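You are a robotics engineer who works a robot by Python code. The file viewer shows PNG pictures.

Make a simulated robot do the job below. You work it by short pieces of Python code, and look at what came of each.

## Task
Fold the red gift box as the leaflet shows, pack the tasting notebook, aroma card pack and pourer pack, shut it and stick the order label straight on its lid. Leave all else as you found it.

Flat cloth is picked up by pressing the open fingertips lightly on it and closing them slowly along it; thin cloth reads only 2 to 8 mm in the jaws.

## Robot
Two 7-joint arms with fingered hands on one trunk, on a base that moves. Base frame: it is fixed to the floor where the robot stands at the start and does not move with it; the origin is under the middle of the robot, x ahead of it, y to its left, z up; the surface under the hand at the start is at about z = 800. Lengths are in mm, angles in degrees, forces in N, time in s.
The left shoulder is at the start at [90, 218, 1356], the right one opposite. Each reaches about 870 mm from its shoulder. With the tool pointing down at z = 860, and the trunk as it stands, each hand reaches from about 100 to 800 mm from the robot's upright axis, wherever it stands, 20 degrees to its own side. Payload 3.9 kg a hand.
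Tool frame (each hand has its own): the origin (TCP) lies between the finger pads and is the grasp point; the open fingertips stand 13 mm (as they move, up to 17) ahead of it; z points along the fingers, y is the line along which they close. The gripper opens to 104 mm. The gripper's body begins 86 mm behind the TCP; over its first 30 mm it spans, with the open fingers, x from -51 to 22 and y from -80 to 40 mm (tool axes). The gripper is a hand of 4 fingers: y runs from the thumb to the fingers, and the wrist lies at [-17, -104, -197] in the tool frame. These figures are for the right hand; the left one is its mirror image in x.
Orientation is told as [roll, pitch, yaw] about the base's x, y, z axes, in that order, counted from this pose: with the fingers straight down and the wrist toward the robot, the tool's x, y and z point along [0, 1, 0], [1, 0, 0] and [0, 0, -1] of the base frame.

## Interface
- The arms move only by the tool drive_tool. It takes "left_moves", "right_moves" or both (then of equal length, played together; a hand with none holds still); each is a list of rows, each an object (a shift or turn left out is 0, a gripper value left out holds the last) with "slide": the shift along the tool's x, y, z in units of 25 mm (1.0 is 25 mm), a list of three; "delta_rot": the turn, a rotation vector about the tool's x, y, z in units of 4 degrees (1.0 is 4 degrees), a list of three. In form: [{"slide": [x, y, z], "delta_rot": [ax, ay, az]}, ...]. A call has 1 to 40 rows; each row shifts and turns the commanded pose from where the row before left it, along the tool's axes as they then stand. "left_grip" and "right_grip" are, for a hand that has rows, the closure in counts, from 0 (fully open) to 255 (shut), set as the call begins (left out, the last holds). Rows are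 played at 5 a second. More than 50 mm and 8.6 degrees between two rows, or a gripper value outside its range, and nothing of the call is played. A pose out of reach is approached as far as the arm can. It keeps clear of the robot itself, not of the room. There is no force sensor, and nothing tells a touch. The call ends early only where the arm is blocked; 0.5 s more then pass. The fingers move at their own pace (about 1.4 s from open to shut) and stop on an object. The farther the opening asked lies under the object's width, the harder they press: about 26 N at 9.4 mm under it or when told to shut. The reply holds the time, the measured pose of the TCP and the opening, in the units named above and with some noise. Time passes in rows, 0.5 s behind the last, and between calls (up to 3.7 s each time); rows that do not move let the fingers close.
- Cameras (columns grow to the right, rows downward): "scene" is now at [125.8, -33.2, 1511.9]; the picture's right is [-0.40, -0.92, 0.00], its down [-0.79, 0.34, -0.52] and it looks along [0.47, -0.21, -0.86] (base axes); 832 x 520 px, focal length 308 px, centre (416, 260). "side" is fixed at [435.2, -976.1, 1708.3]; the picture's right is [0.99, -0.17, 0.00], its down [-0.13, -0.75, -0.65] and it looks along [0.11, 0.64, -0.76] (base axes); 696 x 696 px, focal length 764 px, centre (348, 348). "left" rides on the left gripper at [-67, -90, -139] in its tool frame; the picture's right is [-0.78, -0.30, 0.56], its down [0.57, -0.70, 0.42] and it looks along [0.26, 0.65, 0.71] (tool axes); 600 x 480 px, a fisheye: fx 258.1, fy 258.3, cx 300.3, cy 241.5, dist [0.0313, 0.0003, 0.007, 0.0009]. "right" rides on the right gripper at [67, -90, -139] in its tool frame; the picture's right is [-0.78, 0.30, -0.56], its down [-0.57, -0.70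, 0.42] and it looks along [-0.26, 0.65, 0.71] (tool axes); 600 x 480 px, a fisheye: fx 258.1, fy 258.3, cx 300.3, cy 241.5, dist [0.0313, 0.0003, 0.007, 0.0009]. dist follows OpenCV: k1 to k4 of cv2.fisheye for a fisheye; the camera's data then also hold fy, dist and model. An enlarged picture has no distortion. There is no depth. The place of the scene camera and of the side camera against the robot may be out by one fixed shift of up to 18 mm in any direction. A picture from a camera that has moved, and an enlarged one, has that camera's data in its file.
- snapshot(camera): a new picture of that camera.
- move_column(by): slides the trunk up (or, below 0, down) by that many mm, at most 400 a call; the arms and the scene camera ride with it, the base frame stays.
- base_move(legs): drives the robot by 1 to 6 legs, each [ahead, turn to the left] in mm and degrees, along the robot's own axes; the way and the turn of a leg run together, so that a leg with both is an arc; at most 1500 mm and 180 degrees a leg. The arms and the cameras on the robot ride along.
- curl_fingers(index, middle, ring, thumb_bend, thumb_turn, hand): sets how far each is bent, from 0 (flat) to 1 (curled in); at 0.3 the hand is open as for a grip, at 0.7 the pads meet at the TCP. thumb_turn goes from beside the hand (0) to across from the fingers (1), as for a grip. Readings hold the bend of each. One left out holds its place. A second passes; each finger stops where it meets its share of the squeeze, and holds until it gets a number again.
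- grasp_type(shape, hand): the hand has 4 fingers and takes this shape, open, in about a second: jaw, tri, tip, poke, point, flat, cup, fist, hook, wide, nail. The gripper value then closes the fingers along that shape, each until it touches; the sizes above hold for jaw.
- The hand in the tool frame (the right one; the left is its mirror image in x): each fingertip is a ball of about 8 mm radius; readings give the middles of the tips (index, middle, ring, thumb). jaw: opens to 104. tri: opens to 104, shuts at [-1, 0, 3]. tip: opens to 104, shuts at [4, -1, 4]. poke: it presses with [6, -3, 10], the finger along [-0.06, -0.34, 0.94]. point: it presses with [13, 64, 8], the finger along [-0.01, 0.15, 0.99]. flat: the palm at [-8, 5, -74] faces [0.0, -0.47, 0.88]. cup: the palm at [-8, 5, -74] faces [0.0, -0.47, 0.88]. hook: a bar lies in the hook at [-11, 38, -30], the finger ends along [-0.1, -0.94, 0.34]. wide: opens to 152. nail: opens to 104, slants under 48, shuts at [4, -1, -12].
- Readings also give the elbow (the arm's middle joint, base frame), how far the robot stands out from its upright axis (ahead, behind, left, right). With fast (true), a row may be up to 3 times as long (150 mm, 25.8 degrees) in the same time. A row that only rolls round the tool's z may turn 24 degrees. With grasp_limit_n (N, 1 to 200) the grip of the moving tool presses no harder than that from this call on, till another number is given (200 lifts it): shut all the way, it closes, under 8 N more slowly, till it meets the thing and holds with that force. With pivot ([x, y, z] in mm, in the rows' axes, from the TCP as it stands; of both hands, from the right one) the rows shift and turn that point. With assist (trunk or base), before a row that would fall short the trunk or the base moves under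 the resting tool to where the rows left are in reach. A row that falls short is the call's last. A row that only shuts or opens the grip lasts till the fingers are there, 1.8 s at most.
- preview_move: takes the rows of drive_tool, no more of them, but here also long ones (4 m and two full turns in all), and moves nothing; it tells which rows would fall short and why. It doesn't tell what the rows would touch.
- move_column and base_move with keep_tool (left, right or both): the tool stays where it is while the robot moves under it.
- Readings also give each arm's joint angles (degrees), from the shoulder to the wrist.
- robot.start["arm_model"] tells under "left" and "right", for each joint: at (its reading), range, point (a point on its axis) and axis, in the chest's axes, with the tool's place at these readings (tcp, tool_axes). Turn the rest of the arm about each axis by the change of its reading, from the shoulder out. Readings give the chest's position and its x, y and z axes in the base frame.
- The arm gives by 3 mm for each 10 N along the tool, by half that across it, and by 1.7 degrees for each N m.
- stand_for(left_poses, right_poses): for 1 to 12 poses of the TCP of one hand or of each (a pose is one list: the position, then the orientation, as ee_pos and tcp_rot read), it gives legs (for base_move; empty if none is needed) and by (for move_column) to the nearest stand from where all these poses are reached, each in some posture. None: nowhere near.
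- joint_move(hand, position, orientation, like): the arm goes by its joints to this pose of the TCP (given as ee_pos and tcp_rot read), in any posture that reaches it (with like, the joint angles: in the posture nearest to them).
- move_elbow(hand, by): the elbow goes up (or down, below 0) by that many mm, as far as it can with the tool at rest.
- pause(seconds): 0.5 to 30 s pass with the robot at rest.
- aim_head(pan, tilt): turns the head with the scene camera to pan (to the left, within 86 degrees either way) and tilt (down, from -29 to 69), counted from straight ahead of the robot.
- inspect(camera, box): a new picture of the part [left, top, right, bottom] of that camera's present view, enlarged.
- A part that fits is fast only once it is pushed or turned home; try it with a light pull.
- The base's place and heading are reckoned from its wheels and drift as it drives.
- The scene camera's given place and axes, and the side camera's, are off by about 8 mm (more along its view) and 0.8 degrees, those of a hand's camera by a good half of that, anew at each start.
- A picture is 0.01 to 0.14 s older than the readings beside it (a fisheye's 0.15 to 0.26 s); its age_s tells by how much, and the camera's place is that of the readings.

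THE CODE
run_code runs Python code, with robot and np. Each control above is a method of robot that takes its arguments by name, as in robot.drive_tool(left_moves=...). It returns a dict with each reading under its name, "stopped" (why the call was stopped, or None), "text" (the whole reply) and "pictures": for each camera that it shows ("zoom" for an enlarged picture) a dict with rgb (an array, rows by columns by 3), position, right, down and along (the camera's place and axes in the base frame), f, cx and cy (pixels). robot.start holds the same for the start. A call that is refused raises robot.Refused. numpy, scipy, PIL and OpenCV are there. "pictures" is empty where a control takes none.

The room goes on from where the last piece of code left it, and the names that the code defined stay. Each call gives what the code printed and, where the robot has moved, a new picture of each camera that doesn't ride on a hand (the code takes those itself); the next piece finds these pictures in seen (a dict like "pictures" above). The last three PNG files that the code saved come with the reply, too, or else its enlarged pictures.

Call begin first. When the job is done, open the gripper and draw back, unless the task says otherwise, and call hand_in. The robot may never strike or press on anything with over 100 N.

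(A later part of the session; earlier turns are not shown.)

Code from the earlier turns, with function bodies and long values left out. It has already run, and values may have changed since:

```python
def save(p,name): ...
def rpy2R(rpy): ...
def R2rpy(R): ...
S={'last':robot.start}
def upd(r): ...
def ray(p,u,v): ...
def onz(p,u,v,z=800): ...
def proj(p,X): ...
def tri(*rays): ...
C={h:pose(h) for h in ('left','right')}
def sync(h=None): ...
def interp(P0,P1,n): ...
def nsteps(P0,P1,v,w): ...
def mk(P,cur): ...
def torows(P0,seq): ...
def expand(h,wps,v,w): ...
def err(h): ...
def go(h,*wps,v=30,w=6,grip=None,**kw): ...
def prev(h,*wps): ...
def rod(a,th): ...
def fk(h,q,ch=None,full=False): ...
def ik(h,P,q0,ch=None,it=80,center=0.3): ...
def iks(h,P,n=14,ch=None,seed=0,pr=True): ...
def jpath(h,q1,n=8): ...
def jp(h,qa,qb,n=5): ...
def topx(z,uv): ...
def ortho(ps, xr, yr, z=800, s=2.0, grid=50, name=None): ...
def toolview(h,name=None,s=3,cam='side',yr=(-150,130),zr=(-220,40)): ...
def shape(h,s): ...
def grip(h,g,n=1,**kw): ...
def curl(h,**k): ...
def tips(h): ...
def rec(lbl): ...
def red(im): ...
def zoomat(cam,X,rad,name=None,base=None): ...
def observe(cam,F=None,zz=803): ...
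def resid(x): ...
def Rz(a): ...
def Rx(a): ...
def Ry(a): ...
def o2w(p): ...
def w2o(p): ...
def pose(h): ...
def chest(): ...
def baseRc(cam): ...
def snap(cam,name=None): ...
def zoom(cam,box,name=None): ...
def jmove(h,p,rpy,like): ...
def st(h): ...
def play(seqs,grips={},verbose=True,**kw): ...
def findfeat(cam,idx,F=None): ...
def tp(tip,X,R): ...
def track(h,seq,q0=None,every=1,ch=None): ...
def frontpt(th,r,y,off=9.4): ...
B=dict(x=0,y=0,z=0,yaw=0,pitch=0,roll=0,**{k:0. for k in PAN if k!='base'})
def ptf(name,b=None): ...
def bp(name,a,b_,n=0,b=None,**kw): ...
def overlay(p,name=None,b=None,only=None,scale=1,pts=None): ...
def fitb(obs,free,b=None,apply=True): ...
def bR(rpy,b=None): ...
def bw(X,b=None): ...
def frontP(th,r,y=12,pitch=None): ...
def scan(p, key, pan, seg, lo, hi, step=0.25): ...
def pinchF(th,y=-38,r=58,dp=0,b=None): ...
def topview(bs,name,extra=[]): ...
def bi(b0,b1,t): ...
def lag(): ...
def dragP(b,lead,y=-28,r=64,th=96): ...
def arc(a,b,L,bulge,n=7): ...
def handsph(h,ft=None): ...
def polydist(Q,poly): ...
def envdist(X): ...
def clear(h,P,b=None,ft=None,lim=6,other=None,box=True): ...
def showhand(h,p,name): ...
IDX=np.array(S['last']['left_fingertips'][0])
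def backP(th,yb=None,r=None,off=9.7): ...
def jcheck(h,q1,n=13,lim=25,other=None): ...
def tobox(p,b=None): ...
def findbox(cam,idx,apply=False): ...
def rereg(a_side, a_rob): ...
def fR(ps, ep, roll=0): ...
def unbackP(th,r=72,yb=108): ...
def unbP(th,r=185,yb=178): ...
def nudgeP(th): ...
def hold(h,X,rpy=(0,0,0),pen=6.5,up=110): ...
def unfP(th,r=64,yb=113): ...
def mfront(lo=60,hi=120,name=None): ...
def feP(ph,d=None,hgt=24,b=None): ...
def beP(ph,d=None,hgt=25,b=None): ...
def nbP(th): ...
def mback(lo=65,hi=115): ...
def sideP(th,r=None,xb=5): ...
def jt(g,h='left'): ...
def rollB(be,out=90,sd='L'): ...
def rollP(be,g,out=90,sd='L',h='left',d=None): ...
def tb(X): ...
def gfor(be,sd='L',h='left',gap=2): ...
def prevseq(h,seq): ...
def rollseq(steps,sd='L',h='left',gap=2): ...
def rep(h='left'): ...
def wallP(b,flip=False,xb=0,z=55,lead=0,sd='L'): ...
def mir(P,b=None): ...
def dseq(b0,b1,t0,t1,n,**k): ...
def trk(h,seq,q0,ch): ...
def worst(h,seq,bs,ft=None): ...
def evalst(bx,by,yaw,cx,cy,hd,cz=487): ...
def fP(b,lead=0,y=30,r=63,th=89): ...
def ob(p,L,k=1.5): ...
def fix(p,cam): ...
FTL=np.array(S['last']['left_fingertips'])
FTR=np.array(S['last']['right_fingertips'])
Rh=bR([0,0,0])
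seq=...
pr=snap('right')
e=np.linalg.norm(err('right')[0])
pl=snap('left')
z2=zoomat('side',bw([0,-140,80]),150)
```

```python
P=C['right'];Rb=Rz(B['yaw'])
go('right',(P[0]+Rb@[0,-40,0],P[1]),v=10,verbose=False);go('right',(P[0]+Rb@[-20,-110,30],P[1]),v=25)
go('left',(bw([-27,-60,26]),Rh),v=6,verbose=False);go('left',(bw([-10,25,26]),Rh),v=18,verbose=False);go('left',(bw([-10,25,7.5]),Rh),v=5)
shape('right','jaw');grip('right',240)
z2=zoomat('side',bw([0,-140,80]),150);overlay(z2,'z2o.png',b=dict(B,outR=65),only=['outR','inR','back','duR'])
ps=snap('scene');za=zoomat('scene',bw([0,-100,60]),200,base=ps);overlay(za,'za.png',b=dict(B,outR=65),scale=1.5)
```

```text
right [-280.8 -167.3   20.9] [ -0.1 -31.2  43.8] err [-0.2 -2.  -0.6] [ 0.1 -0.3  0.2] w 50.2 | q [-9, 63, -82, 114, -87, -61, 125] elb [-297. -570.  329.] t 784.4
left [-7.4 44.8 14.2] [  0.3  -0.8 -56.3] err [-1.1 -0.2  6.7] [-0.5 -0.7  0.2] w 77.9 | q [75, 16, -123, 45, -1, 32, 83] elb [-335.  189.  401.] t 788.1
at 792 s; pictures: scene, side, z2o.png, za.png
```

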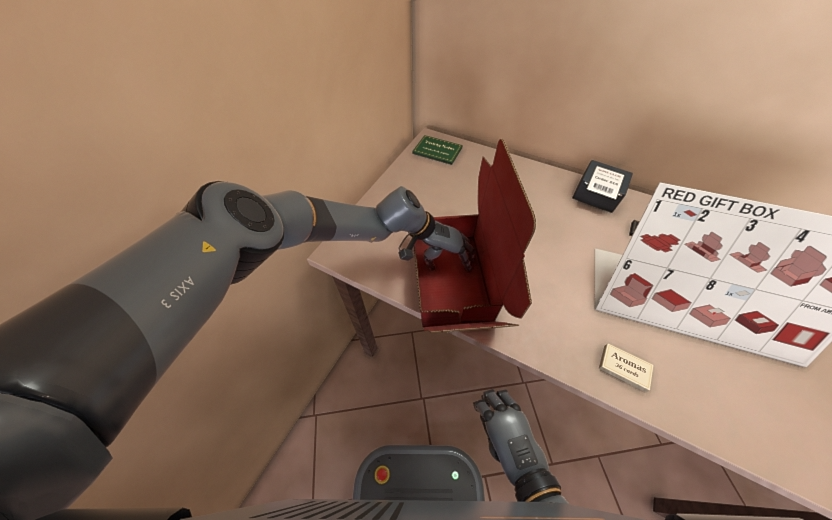

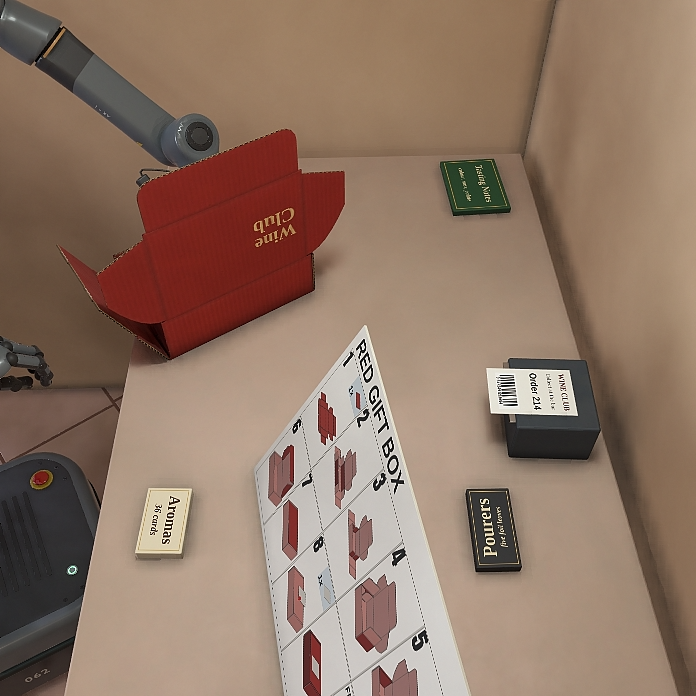

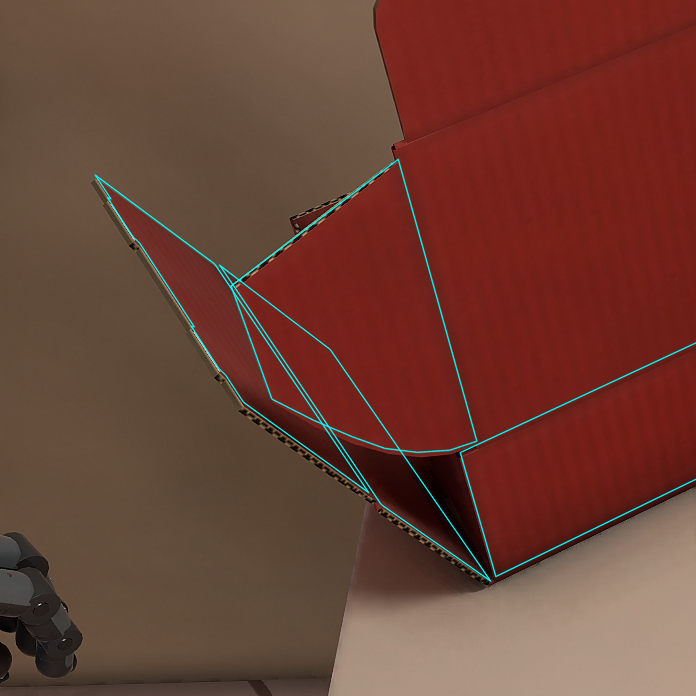

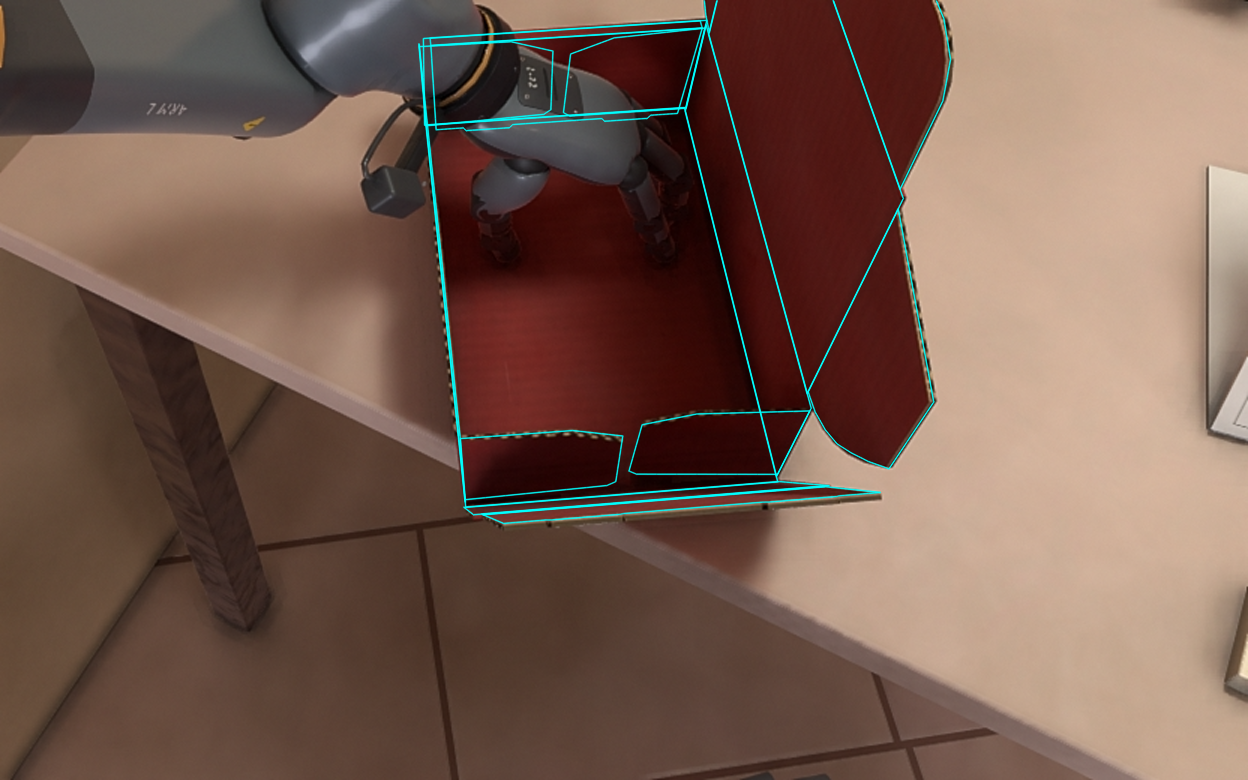

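```python
B['outR']=64.5
Pa=rollP(0,240,out=45,sd='R',h='right')
seq=expand('right',[Pa],25,6)
print([clear('right',s,ft=jt(240,'right'),lim=10) for s in seq])
seq2=[rollP(0,240,out=o,sd='R',h='right') for o in range(48,91,3)]
track('right',seq+seq2+[rollP(be,gfor(be,'R','right'),sd='R',h='right') for be in range(0,176,15)],every=4)
play({'right':seq});play({'right':seq2})
rollseq([(8,None),(15,None),(22,None),(30,None),(38,None),(45,None)],'R','right')
pl=snap('left');overlay(pl,'l.png',b=rollB(45,90,'R'),only=['outR','inR','spR','front'])
z2=zoomat('side',bw([0,-140,80]),150);overlay(z2,'z2o.png',b=rollB(45,90,'R'),only=['outR','inR','back'])
```

```text
[{}, {}, {}, {}, {}]
0 [-11.  61. -79. 115. -86. -62. 122.] e0 mg29 el [-309. -570.  324.] wr [-408. -296.  144.]
4 [-14.  52. -72. 119. -87. -67. 113.] e0 mg25 el [-337. -553.  292.] wr [-406. -239.  174.]
8 [-15.  52. -68. 122. -84. -63. 108.] e0 mg22 el [-339. -551.  290.] wr [-386. -226.  195.]
12 [-14.  50. -64. 124. -80. -60. 104.] e0 mg20 el [-339. -545.  283.] wr [-363. -210.  212.]
16 [-13.  47. -60. 124. -75. -57.  99.] e0 mg20 el [-339. -533.  272.] wr [-338. -194.  222.]
20 [-12.  43. -56. 122. -73. -53.  96.] e0 mg22 el [-342. -521.  261.] wr [-319. -181.  225.]
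24 [ -9.  36. -53. 117. -55. -50.  82.] e0 mg27 el [-341. -487.  238.] wr [-273. -151.  223.]
28 [ -2.  31. -51. 117. -22. -63.  60.] e0 mg27 el [-316. -450.  225.] wr [-222. -117.  240.]
31 [  1.  30. -51. 115. -11. -69.  56.] e0 mg29 el [-307. -439.  223.] wr [-207. -107.  236.]
right [-241.6 -110.2   97.9] [  0.1 -42.3  33.5] err [-0.8 -1.2  0.2] [ 0.2 -0.2  0. ] w 7.2 | q [-9, 54, -78, 118, -85, -71, 114] elb [-311. -544.  295.] t 793.1
right [-152.7  -53.5  150.3] [  0.1 -42.3  33.5] err [ 0.7 -2.2  1.2] [ 0.2 -0.2  0. ] w 7.2 | q [0, 52, -68, 123, -68, -64, 102] elb [-276. -518.  282.] t 796.8
8 240 err [-0.  -2.6 -1.2] tips [   2.2 -132.2  153.3] [  -8.7 -150.9  138.7]
15 234 err [-0.3 -1.6 -1.6] tips [   1.2 -123.9  152.1] [  -9.5 -144.3  137. ]
22 214 err [-1.3 -2.3  0. ] tips [   0.8 -117.3  154.5] [ -10.2 -144.5  132.2]
30 186 err [-0.5 -1.   0.6] tips [   1.6 -105.   151.7] [ -10.5 -143.6  123.2]
38 166 err [-0.9 -1.2  1. ] tips [  0.3 -98.3 146.3] [  -9.7 -143.8  114.8]
45 146 err [-0.1 -0.5  0.2] tips [  1.  -91.8 139.4] [ -10.9 -141.9  106.6]
at 802 s; pictures: scene, side, l.png, z2o.png
```

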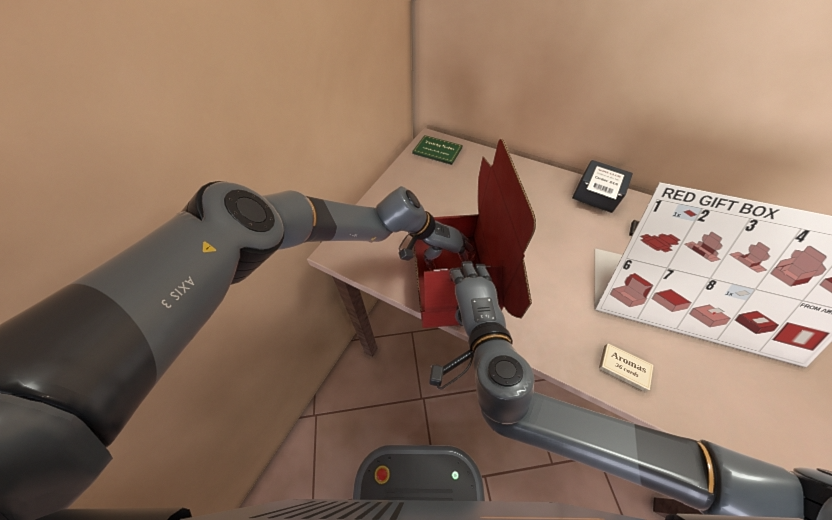

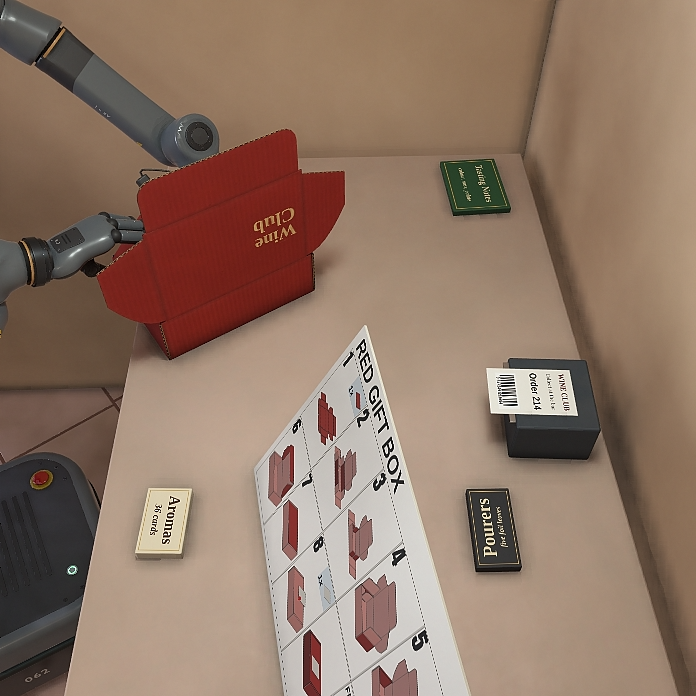

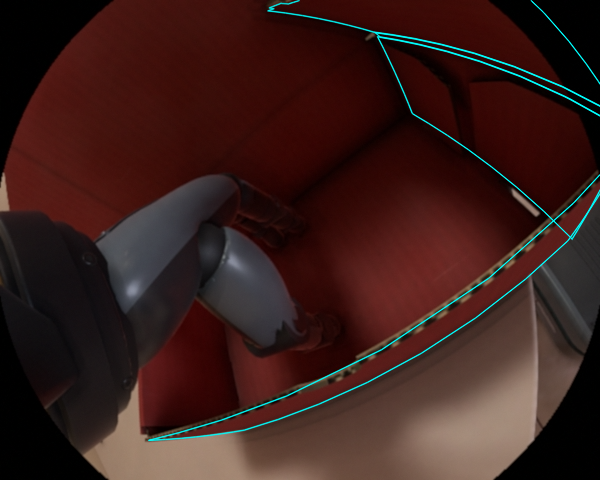

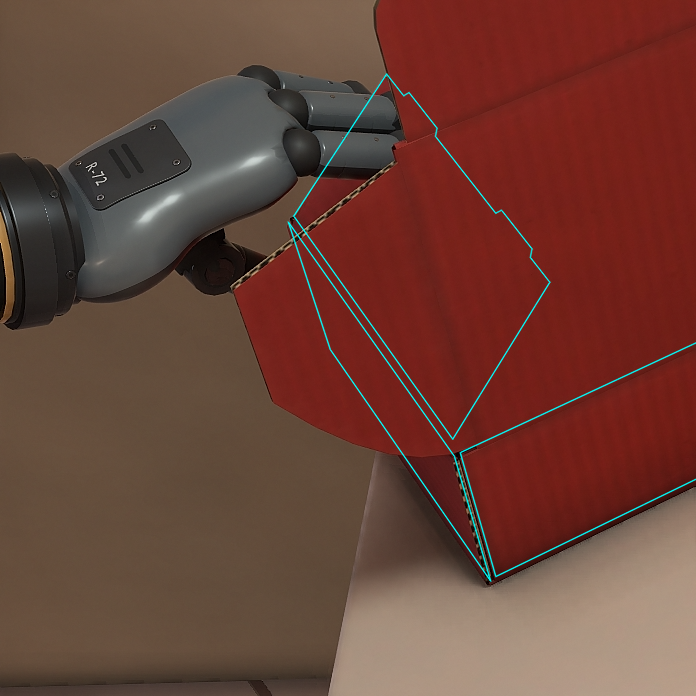

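```python
for be in (52,60,67,75,82,90,97,105,112,120,127,135,142,150):
    rollseq([(be,None)],'R','right')
    assert np.linalg.norm(err('right')[0])<5
pl=snap('left');zl=zoomat('left',bw([0,-110,30]),100,base=pl);overlay(zl,'zl.png',b=rollB(150,90,'R'),only=['outR','inR','base'],scale=1.5)
```

```text
52 128 err [-0.5 -0.4  2. ] tips [ -0.1 -86.5 137.1] [ -11.6 -143.2  100. ]
60 114 err [ 0.5 -1.4  0.9] tips [  1.5 -81.2 129.9] [ -10.  -142.5   90.3]
67 106 err [-1.  -1.6  1.8] tips [ -0.6 -77.  123.2] [ -10.1 -145.2   84.9]
75 100 err [ 0.3 -2.3  1.9] tips [  1.5 -71.5 116.1] [  -9.1 -143.5   79.9]
82 96 err [ 0.3 -1.9  0.8] tips [  2.  -68.7 108.1] [  -9.7 -144.    73.4]
90 96 err [-0.4 -2.4  0.8] tips [  2.2 -68.9  98.8] [  -9.7 -144.4   68.2]
97 98 err [ 0.7 -0.1  2.5] tips [  0.8 -65.9  93.1] [ -10.8 -142.8   66.1]
105 102 err [ 0.7 -0.8  1.3] tips [  0.1 -67.5  82.8] [ -10.4 -144.4   61. ]
112 108 err [ 0.8 -2.2 -0.4] tips [  2.3 -68.7  73.5] [  -9.1 -142.9   57. ]
120 116 err [-0.6 -1.3  1.1] tips [  1.8 -71.5  68.1] [ -10.9 -144.6   55.9]
127 124 err [ 1.5 -0.3  1.5] tips [  1.5 -72.8  62. ] [ -10.7 -141.5   52.8]
135 138 err [-0.9 -0.7  1.3] tips [  0.3 -79.5  54.8] [ -11.2 -142.    50.4]
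142 152 err [-0.2  0.   1.7] tips [ -0.2 -83.8  49.3] [ -11.8 -141.5   47.5]
150 166 err [ 0.5 -1.9  1.9] tips [  2.1 -91.3  45.6] [  -8.7 -140.    46.7]
at 814 s; pictures: scene, side, zl.png
```

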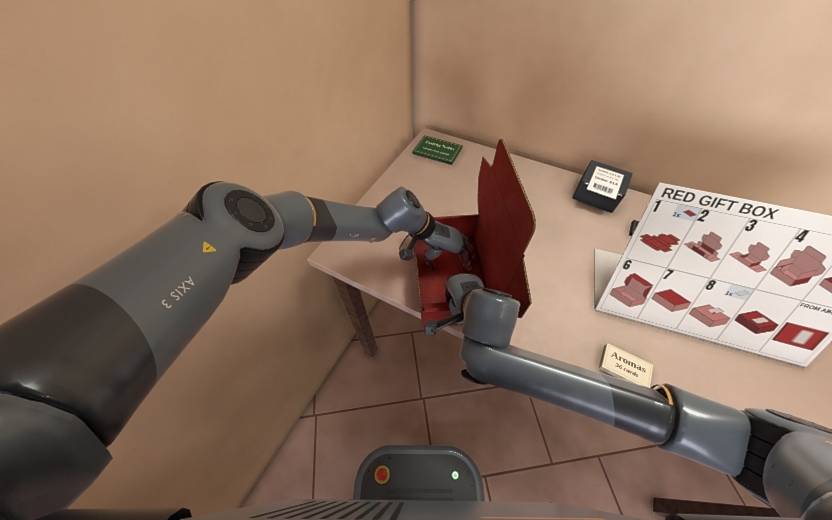

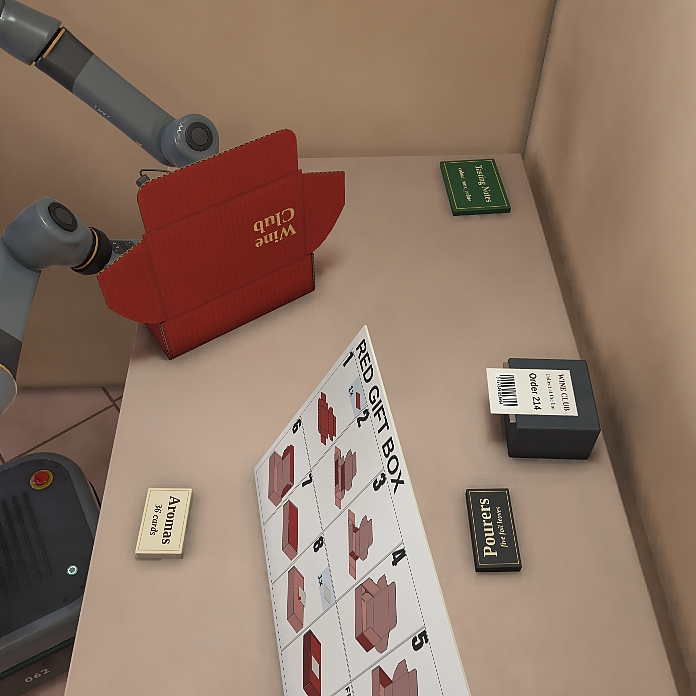

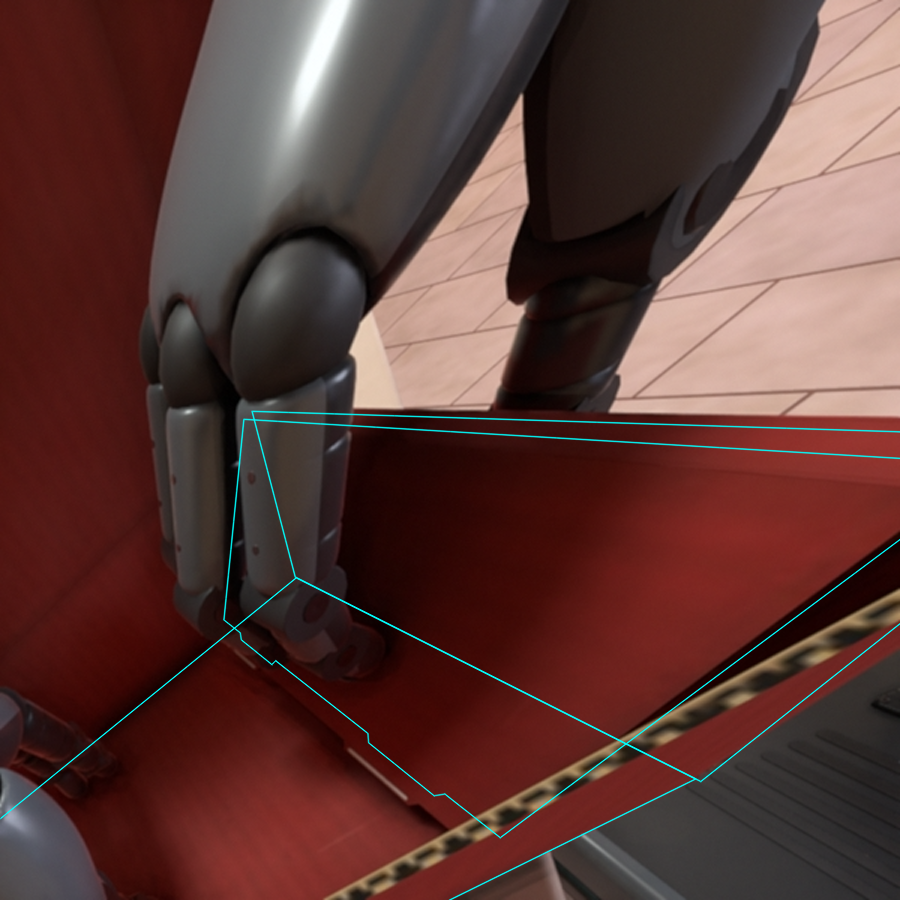

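```python
rollseq([(157,180),(165,194)],'R','right')
Rr=C['right'][1];p0=tb(C['right'][0]);print(p0,tb(pose('right')[0]))
def PP(y,z): return (bw([p0[0],y,z]),Rr)
play({'right':interp(C['right'],PP(-123,41),3)},{'right':255},grasp_limit_n=200,verbose=False);rep('right')
for k,y in enumerate((-124,-125,-126,-126.5)):
    play({'right':interp(C['right'],PP(y,44.5),2)+[PP(y,44.5)]*2},verbose=False);rep('right')
    play({'right':interp(C['right'],PP(y,40.5),2)+[PP(y,40.5)]*2},verbose=False);rep('right')
    if S['last']['right_gripper_width']<9: break
pl=snap('left');zl=zoomat('left',bw([-30,-120,10]),60,'zl.png',base=pl)
```

```text
157 180 err [-1.5 -2.7  3. ] tips [  1.9 -99.2  43. ] [  -9.4 -142.1   43.4]
165 194 err [-0.6  0.1  4.1] tips [  -0.4 -103.1   42.2] [ -10.2 -140.1   40.7]
[ -11.  -121.8   39. ] [ -11.4 -122.3   43.1]
w 21.5 [  -0.1 -107.7   38.9] [ -10.2 -140.8   39. ] err [-1.1 -0.4  0.5]
w 20.8 [   1.9 -107.8   39.2] [  -7.8 -139.8   39.3] err [ 0.8 -1.5 -2.6]
w 20.8 [   1.7 -107.9   38.9] [  -8.  -139.9   38.8] err [ 0.6 -1.4  1. ]
w 19.2 [   1.7 -107.5   40.5] [  -8.2 -138.8   41. ] err [ 1.8 -0.6 -1.3]
w 19.5 [   1.7 -107.5   40.2] [  -8.1 -138.8   40.5] err [ 1.8 -0.7  2.3]
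w 19.4 [   0.7 -110.5   39.9] [  -9.1 -141.8   40.2] err [-0.4 -0.9 -2. ]
w 19.5 [   0.4 -109.5   40.3] [  -9.4 -141.6   39.7] err [-0.4 -0.6  1.5]
w 16.2 [   0.6 -110.8   41. ] [ -10.4 -140.3   41.3] err [ 0.6  0.2 -0.7]
w 15.2 [   0.5 -110.7   40.8] [ -10.5 -140.2   41.1] err [0.6 0.3 3.1]
at 826 s; pictures: scene, side, zl.png
```

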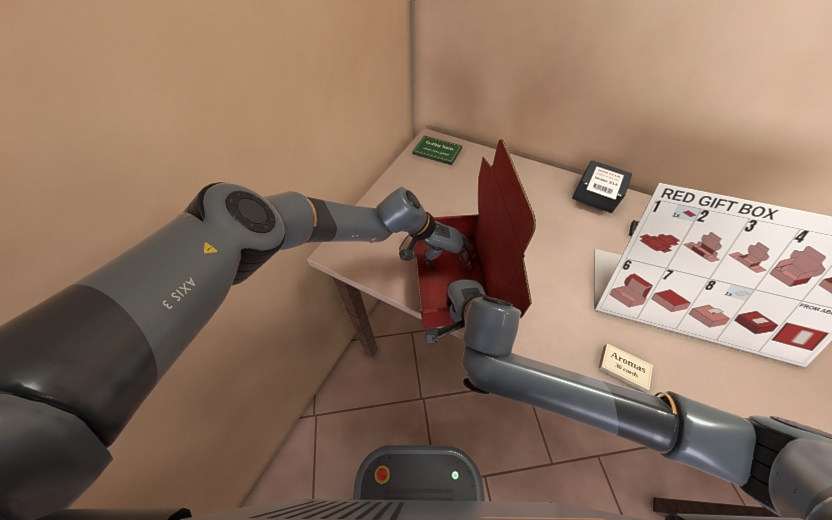

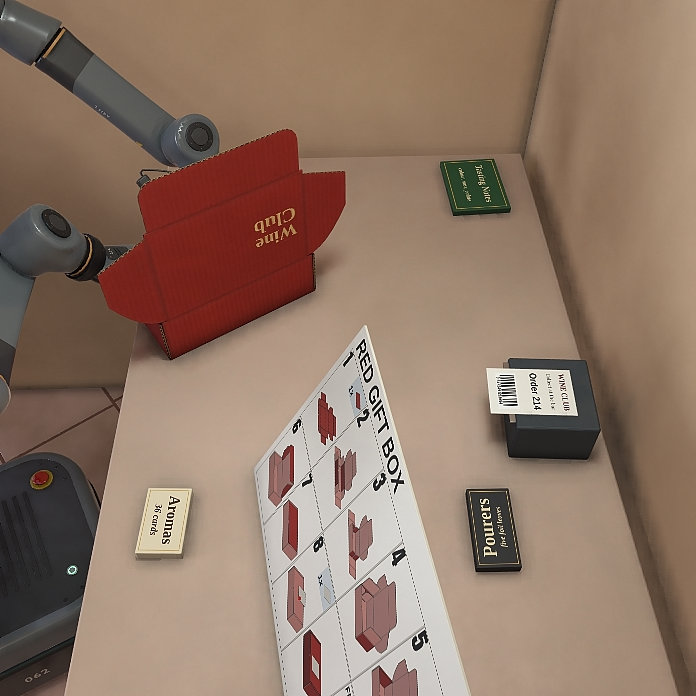

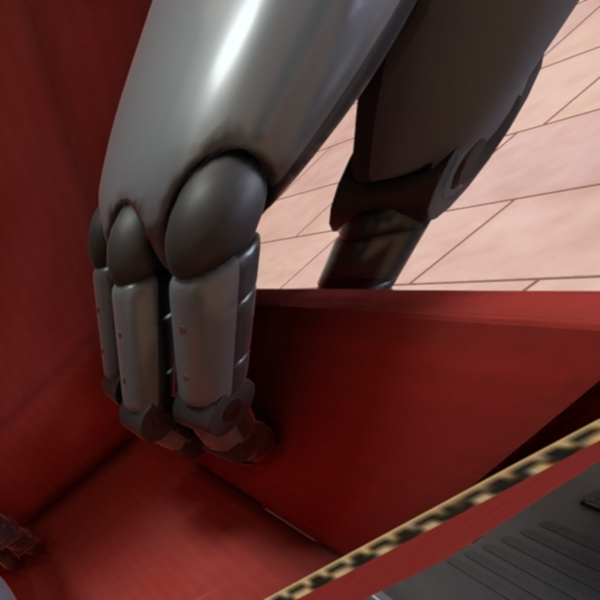

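```python
for k,y in enumerate((-127,-127.5,-127.5,-127.5,-127.5)):
    play({'right':interp(C['right'],PP(y,45.5),2)+[PP(y,45.5)]*3},verbose=False);rep('right')
    play({'right':interp(C['right'],PP(y,41.5),2)+[PP(y,41.5)]*3},verbose=False);rep('right')
    if S['last']['right_gripper_width']<9: break
pl=snap('left');zl=zoomat('left',bw([-40,-122,5]),30,'zl.png',base=pl)
```

```text
w 12.5 [   1.5 -114.6   42.3] [  -9.4 -140.7   42.4] err [ 0.4 -1.5 -1.1]
w 11.3 [   0.9 -115.7   41.6] [  -8.4 -139.5   40.6] err [-0.4 -1.5  1.7]
w 7.7 [   1.5 -117.3   42.5] [  -9.6 -138.2   42.5] err [-0.6 -1.8 -0.8]
w 7.7 [   1.5 -119.    40.8] [  -9.7 -137.7   41. ] err [-0.3 -1.5  1.7]
at 831 s; pictures: scene, side, zl.png
```

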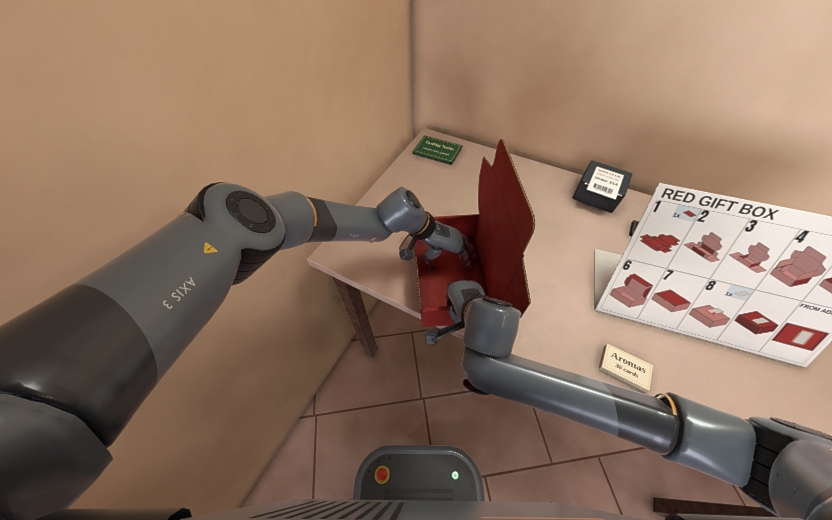

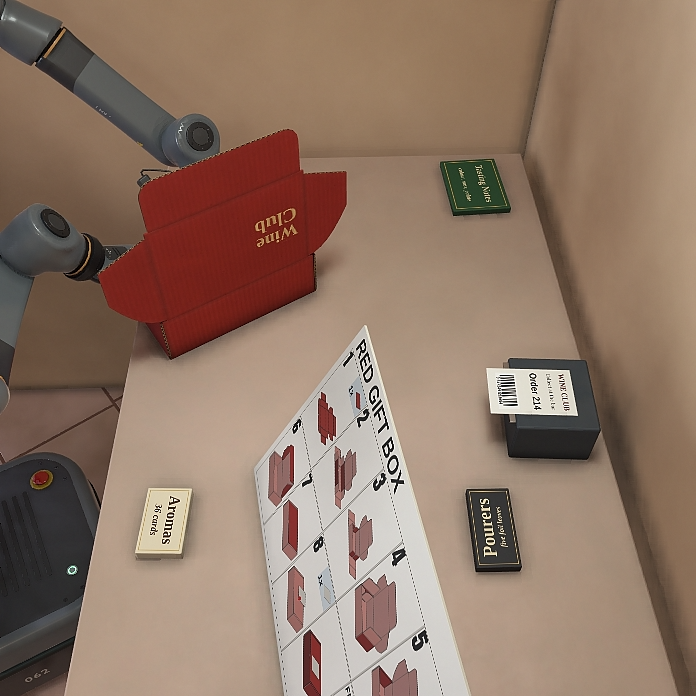

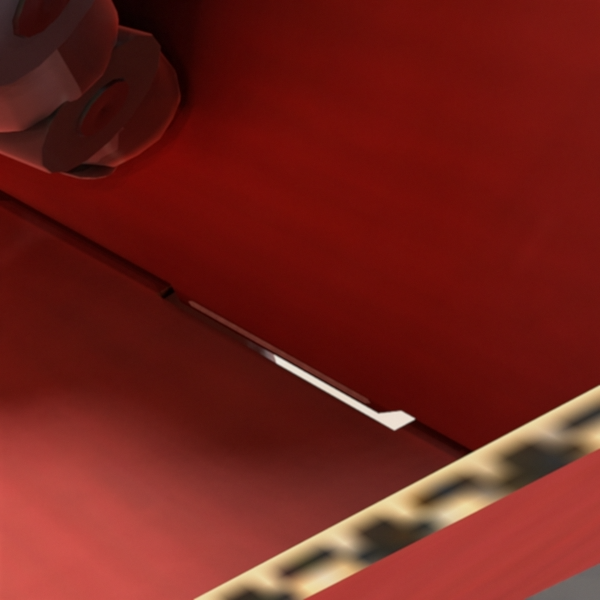

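```python
play({'right':interp(C['right'],PP(-127.5,38.5),2)+[PP(-127.5,38.5)]*5},verbose=False);rep('right')
play({'right':interp(C['right'],PP(-127.5,41),2)},verbose=False)
upd(robot.pause(seconds=2))
grip('right',150);rep('right')
P=C['right'];go('right',(P[0]+[0,0,85],P[1]),v=15)
pl=snap('left');zl=zoomat('left',bw([-40,-122,5]),30,'zl.png',base=pl);zl2=zoomat('left',bw([45,-122,5]),30,'zl2.png',base=pl);zl3=zoomat('left',bw([0,-122,40]),110,'zl3.png',base=pl)
```

```text
w 7.8 [  -0.1 -117.9   42. ] [ -11.3 -136.6   42.2] err [-0.2  0.5  5.9]
w 43.4 [  1.4 -96.5  40.7] [  -9.6 -156.8   41.4] err [ 1.9 -0.1  2. ]
right [-134.2  -40.3  128.8] [-0.1 -0.4 33.5] err [-0.1 -2.   2.8] [ 0.1 -0.4 -0. ] w 43.4 | q [18, 47, -60, 132, 2, -81, 70] elb [-204. -458.  287.] t 838.4
at 838 s; pictures: scene, side, zl.png, zl2.png, zl3.png
```

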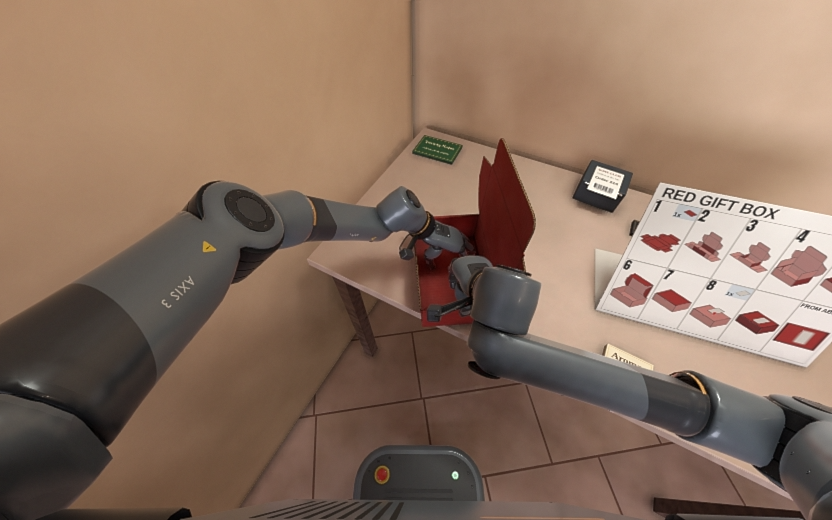

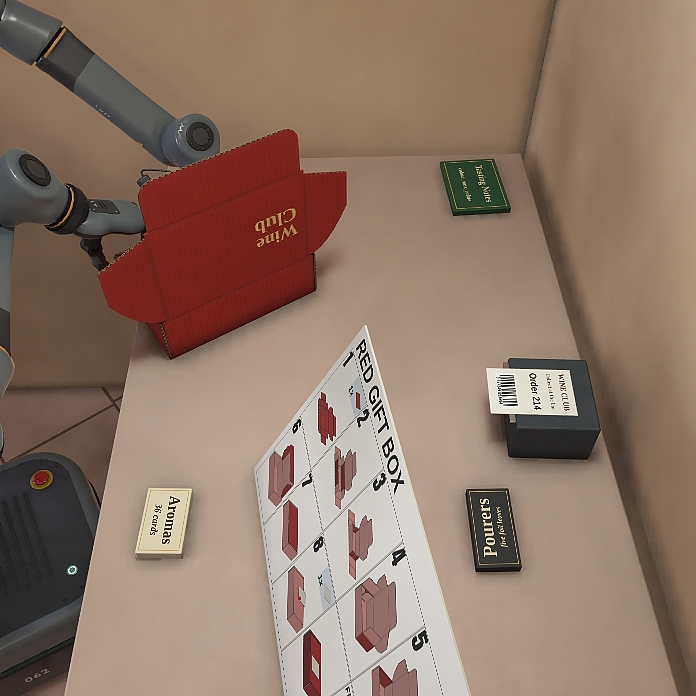

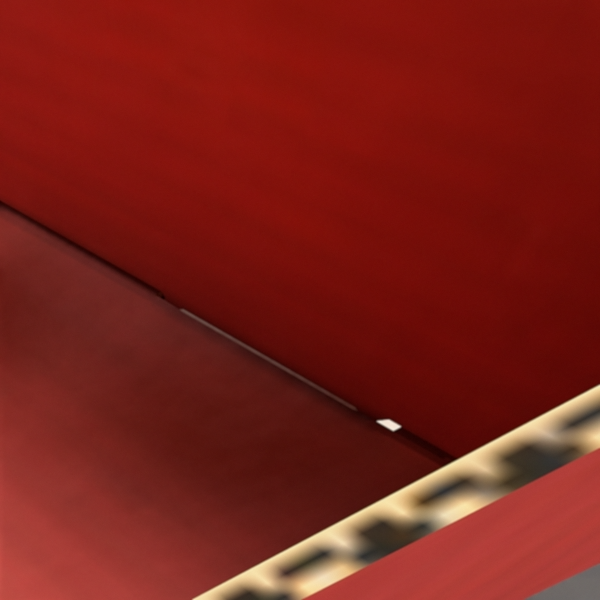

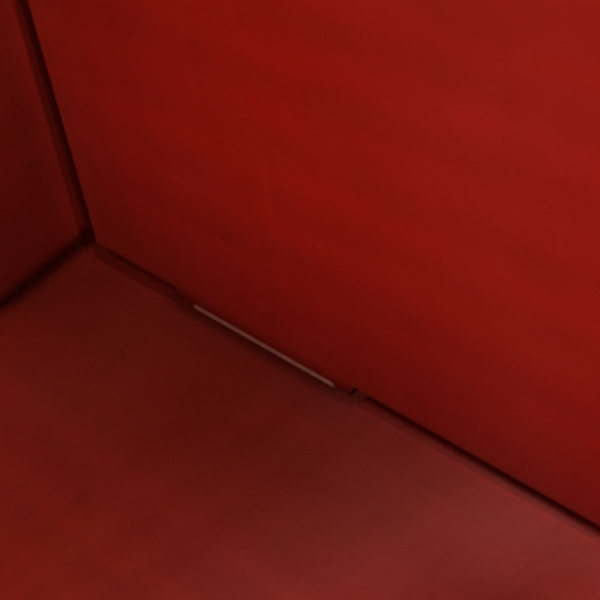

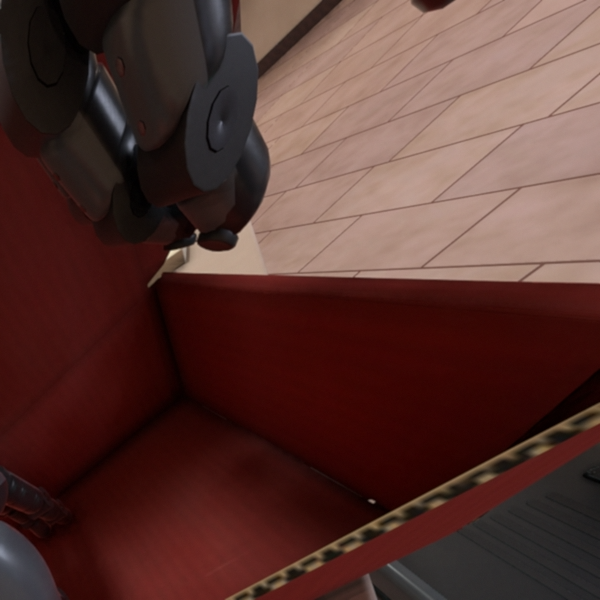

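```python
B.update(outR=90,spR=90,inR=90,beR=90)
Rb=Rz(B['yaw']);P=C['right']
W=[(P[0]+Rb@[-10,-60,10],P[1])]
def duP(ph,lam=0,h=57,d=None,ep=-25):
    d=np.interp(ph,[0,120],[46,48]) if d is None else d
    ps=B['yaw']+np.interp(ph,[0,60,120],[-122,-108,-88])
    return tp(IDX,bp('duL',166+h,120+d,-9.7,duL=ph,lid=lam),fR(ps,ep))
lamf=lambda ph: float(np.interp(ph,[-10,0,20,45,90],[0,0,10,10,0]))
Pa=mir(duP(-35));print(tb(Pa[0]),R2rpy(Pa[1]))
W=[(P[0]+Rb@[-10,-90,0],P[1]),(bw([60,-310,100]),mir(duP(60))[1]),(Pa[0]+Rb@[10,-50,0],Pa[1]),Pa]
seq=expand('right',W,25,6)
print([clear('right',s,ft=FTR,lim=12) for s in seq])
seq2=[mir(duP(a,lamf(a))) for a in range(-30,116,5)]
track('right',seq+seq2,every=5)
Hp=(bw([-5,-56,13]),Rh)
for a in range(-20,121,20): print(a,clear('right',mir(duP(a,lamf(a))),b=dict(B,duR=max(a,0),lid=lamf(a)),ft=FTR,other=('left',Hp,FTL),lim=10),{k:v for k,v in clear('left',Hp,b=dict(B,duR=max(a,0),lid=lamf(a)+10),ft=FTL,lim=15).items() if k.endswith(('duR','lid','tuck'))})
```

```text
[ 178.1 -214.9   89.2] [  0.  -17.   65.5]
[{}, {}, {}, {}, {}, {}, {}, {}, {}, {}, {}, {}, {}, {}, {}, {}, {}, {}, {}]
0 [ 14.  46. -61. 134.  -1. -82.  70.] e0 mg10 el [-223. -465.  279.] wr [-232. -120.  323.]
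5 [-12.  56. -60. 144. -25. -67.  67.] e3 mg0 el [-316. -557.  305.] wr [-308. -212.  300.]
6 [-18.  63. -58. 144. -31. -58.  72.] e6 mg0 el [-324. -584.  339.] wr [-315. -243.  288.]
10 [-32.  90. -45. 136. -70. -32. 118.] e0 mg8 el [-296. -616.  470.] wr [-308. -349.  256.]
14 [ -10.  107.  -52.  124. -107.  -24.  172.] e6 mg0 el [-244. -585.  544.] wr [-213. -415.  248.]
15 [   5.  108.  -65.  122. -119.  -24.  172.] e53 mg0 el [-239. -581.  551.] wr [-189. -430.  248.]
16 [  24.  107.  -82.  121. -120.  -22.  172.] e55 mg0 el [-231. -577.  546.] wr [-177. -418.  248.]
17 [  46.  105. -103.  120. -118.  -21.  172.] e51 mg0 el [-219. -570.  544.] wr [-165. -406.  248.]
18 [  69.  101. -126.  117. -113.  -23.  172.] e41 mg0 el [-199. -555.  546.] wr [-153. -394.  247.]
19 [  78.   99. -138.  117. -109.  -26.  172.] e29 mg0 el [-191. -547.  551.] wr [-157. -393.  247.]
20 [  80.   98. -141.  117. -107.  -26.  172.] e22 mg0 el [-189. -545.  552.] wr [-161. -392.  247.]
21 [  78.   99. -139.  118. -106.  -26.  172.] e18 mg0 el [-191. -547.  550.] wr [-164. -391.  247.]
22 [  73.  100. -134.  119. -106.  -25.  172.] e14 mg0 el [-194. -551.  547.] wr [-168. -389.  247.]
23 [  67.  101. -128.  120. -106.  -24.  172.] e11 mg0 el [-198. -555.  544.] wr [-171. -387.  247.]
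24 [  61.  101. -121.  120. -106.  -23.  172.] e7 mg0 el [-202. -559.  540.] wr [-175. -384.  247.]
25 [  54.  101. -113.  121. -105.  -22.  172.] e3 mg0 el [-206. -562.  536.] wr [-178. -382.  247.]
30 [ 18.  97. -82. 127. -77. -25. 141.] e0 mg17 el [-220. -577.  498.] wr [-218. -348.  244.]
35 [ -2.  89. -65. 130. -58. -31. 117.] e0 mg14 el [-243. -590.  451.] wr [-243. -318.  241.]
40 [-10.  78. -59. 133. -46. -39. 100.] e0 mg11 el [-269. -592.  401.] wr [-261. -286.  244.]
45 [-12.  66. -56. 133. -39. -50.  89.] e0 mg11 el [-295. -579.  347.] wr [-272. -250.  247.]
48 [-13.  58. -55. 132. -38. -55.  84.] e0 mg12 el [-313. -564.  315.] wr [-276. -229.  247.]
-20 {} {}
0 {'idx/duR': 5, 'idxtip/duR': 0} {}
20 {'idx/duR': 9, 'idxtip/duR': 0} {}
40 {'idx/duR': 10, 'idxtip/duR': 1} {}
60 {'idx/duR': 10, 'idxtip/duR': 1} {}
80 {'idx/duR': 9, 'idxtip/duR': 1} {}
100 {'idx/duR': 9, 'idxtip/duR': 1} {}
120 {'idx/duR': 8, 'idxtip/duR': 1} {}
at 838 s; pictures: none, as the robot has not moved
```

```python
c0,Rc=chest();qr=S['last']['right_joint angles'];ql=S['last']['left_joint angles']
for dz,dx,ep in ((0,0,-10),(80,0,-25),(80,0,-35),(0,-70,-25),(50,-50,-30)):
    ch=(c0+[0,0,dz]+Rc[:,0]*dx,Rc)
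    Pa=mir(duP(-25,ep=ep))
    W=[(P[0]+Rb@[-10,-80,-10],P[1]),(bw([60,-290,85]),mir(duP(60,ep=ep))[1]),(Pa[0]+Rb@[0,-45,0],Pa[1]),Pa]
    seq=expand('right',W,25,6)
    print(dz,dx,ep,trk('right',seq+[mir(duP(a,lamf(a),ep=ep)) for a in range(-20,116,5)],qr,ch),trk('left',[Hp],ql,ch),[c for c in [clear('right',s,ft=FTR,lim=12) for s in seq] if c])
```

```text
0 0 -10 ('e22 mg0', [-14, 55, -56, 118, -67, -49, 107], 'elb y', np.float64(-618.0), np.float64(-450.0), 'z', np.float64(233.0)) ('e0 mg41', [69, 27, -106, 64, -43, 24, 110], 'elb y', np.float64(231.0), np.float64(231.0), 'z', np.float64(395.0)) []
80 0 -25 ('e11 mg0', [-16, 49, -53, 115, -48, -45, 89], 'elb y', np.float64(-610.0), np.float64(-457.0), 'z', np.float64(311.0)) ('e0 mg39', [52, 16, -90, 43, -56, 31, 101], 'elb y', np.float64(182.0), np.float64(182.0), 'z', np.float64(392.0)) [{'idxtip/duR': 12}]
80 0 -35 ('e0 mg16', [-12, 52, -55, 124, -27, -54, 76], 'elb y', np.float64(-620.0), np.float64(-457.0), 'z', np.float64(311.0)) ('e0 mg39', [52, 16, -90, 43, -56, 31, 101], 'elb y', np.float64(182.0), np.float64(182.0), 'z', np.float64(392.0)) [{'idx/duR': 12}, {'idx/duR': 12, 'idxtip/duR': 12}]
0 -70 -25 ('e0 mg8', [-8, 49, -48, 125, -26, -53, 72], 'elb y', np.float64(-650.0), np.float64(-459.0), 'z', np.float64(252.0)) ('e0 mg35', [61, 15, -86, 37, -55, 42, 103], 'elb y', np.float64(148.0), np.float64(148.0), 'z', np.float64(350.0)) [{'idxtip/duR': 12}]
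50 -50 -30 ('e0 mg15', [-9, 48, -50, 122, -26, -52, 72], 'elb y', np.float64(-637.0), np.float64(-457.0), 'z', np.float64(286.0)) ('e0 mg29', [55, 11, -85, 31, -54, 40, 96], 'elb y', np.float64(135.0), np.float64(135.0), 'z', np.float64(372.0)) [{'idxtip/duR': 12}]
at 838 s; pictures: none, as the robot has not moved
```

```python
go('left',(bw([-10,25,28]),Rh),v=6,verbose=False);go('left',(bw([-8,-15,40]),Rh),v=15,verbose=False)
r=upd(robot.move_column(by=80,keep_tool='both'));sync();st('left');st('right')
P=C['right'];Pa=mir(duP(-25,ep=-35))
W=[(P[0]+Rb@[-10,-90,-10],P[1]),(bw([60,-300,85]),mir(duP(60,ep=-35))[1]),(Pa[0]+Rb@[0,-50,0],Pa[1]),Pa]
seq=expand('right',W,25,6);print([c for c in [clear('right',s,ft=FTR,lim=12) for s in seq] if c])
go('right',W[0])
shape('right','point');curl('right',index=0.0);upd(robot.pause(seconds=2));curl('right',index=0.0);print(S['last']['right_fingertips'])
go('left',(bw([-5,-56,26]),Rh),v=15,verbose=False);go('left',(bw([-5,-56,7.5]),Rh),v=5)
go('right',*W[1:3],v=25)
pl=snap('left');zl=zoomat('left',bw([60,-120,90]),130,base=pl);overlay(zl,'zl.png',scale=1.5)
ps=snap('scene');za=zoomat('scene',bw([0,-100,60]),200,base=ps);overlay(za,'za.png',scale=1.5)
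```

```text
left [-38.9  19.7  39.4] [ -0.1   0.  -56.5] err [0. 0. 0.] [0. 0. 0.] w 77.9 | q [69, 14, -122, 46, -3, 26, 80] elb [-347.  183.  451.] t 842.7
right [-133.   -39.2  127.2] [ 0.  -0.3 33.5] err [0. 0. 0.] [0. 0. 0.] w 43.4 | q [15, 44, -65, 120, -5, -70, 74] elb [-228. -456.  351.] t 842.7
[]
right [-213.4  -81.1  117.1] [-0.  -0.4 33.5] err [ 0.2 -0.5 -0.1] [ 0.1 -0.1 -0. ] w 43.4 | q [4, 47, -72, 127, -20, -72, 79] elb [-269. -495.  351.] t 844.0
[[17.4, 96.0, -24.7], [-11.1, -6.7, -56.2], [-30.2, -9.9, -61.1], [17.8, 31.5, -28.2]]
left [-68.8  -3.5  13.2] [  0.3  -0.8 -56.6] err [2.3 0.4 5.7] [-0.5 -0.7 -0.1] w 77.9 | q [65, 16, -120, 52, -5, 20, 78] elb [-359.  189.  437.] t 852.7
right [-156.3 -276.9  105.6] [-0.2 -7.2 65.6] err [-1.  -0.2  0.9] [ 0.1 -0.3  0.1] w 49.6 | q [0, 96, -61, 116, -112, -10, 173] elb [-234. -586.  572.] t 855.9
at 856 s; pictures: scene, side, zl.png, za.png
```

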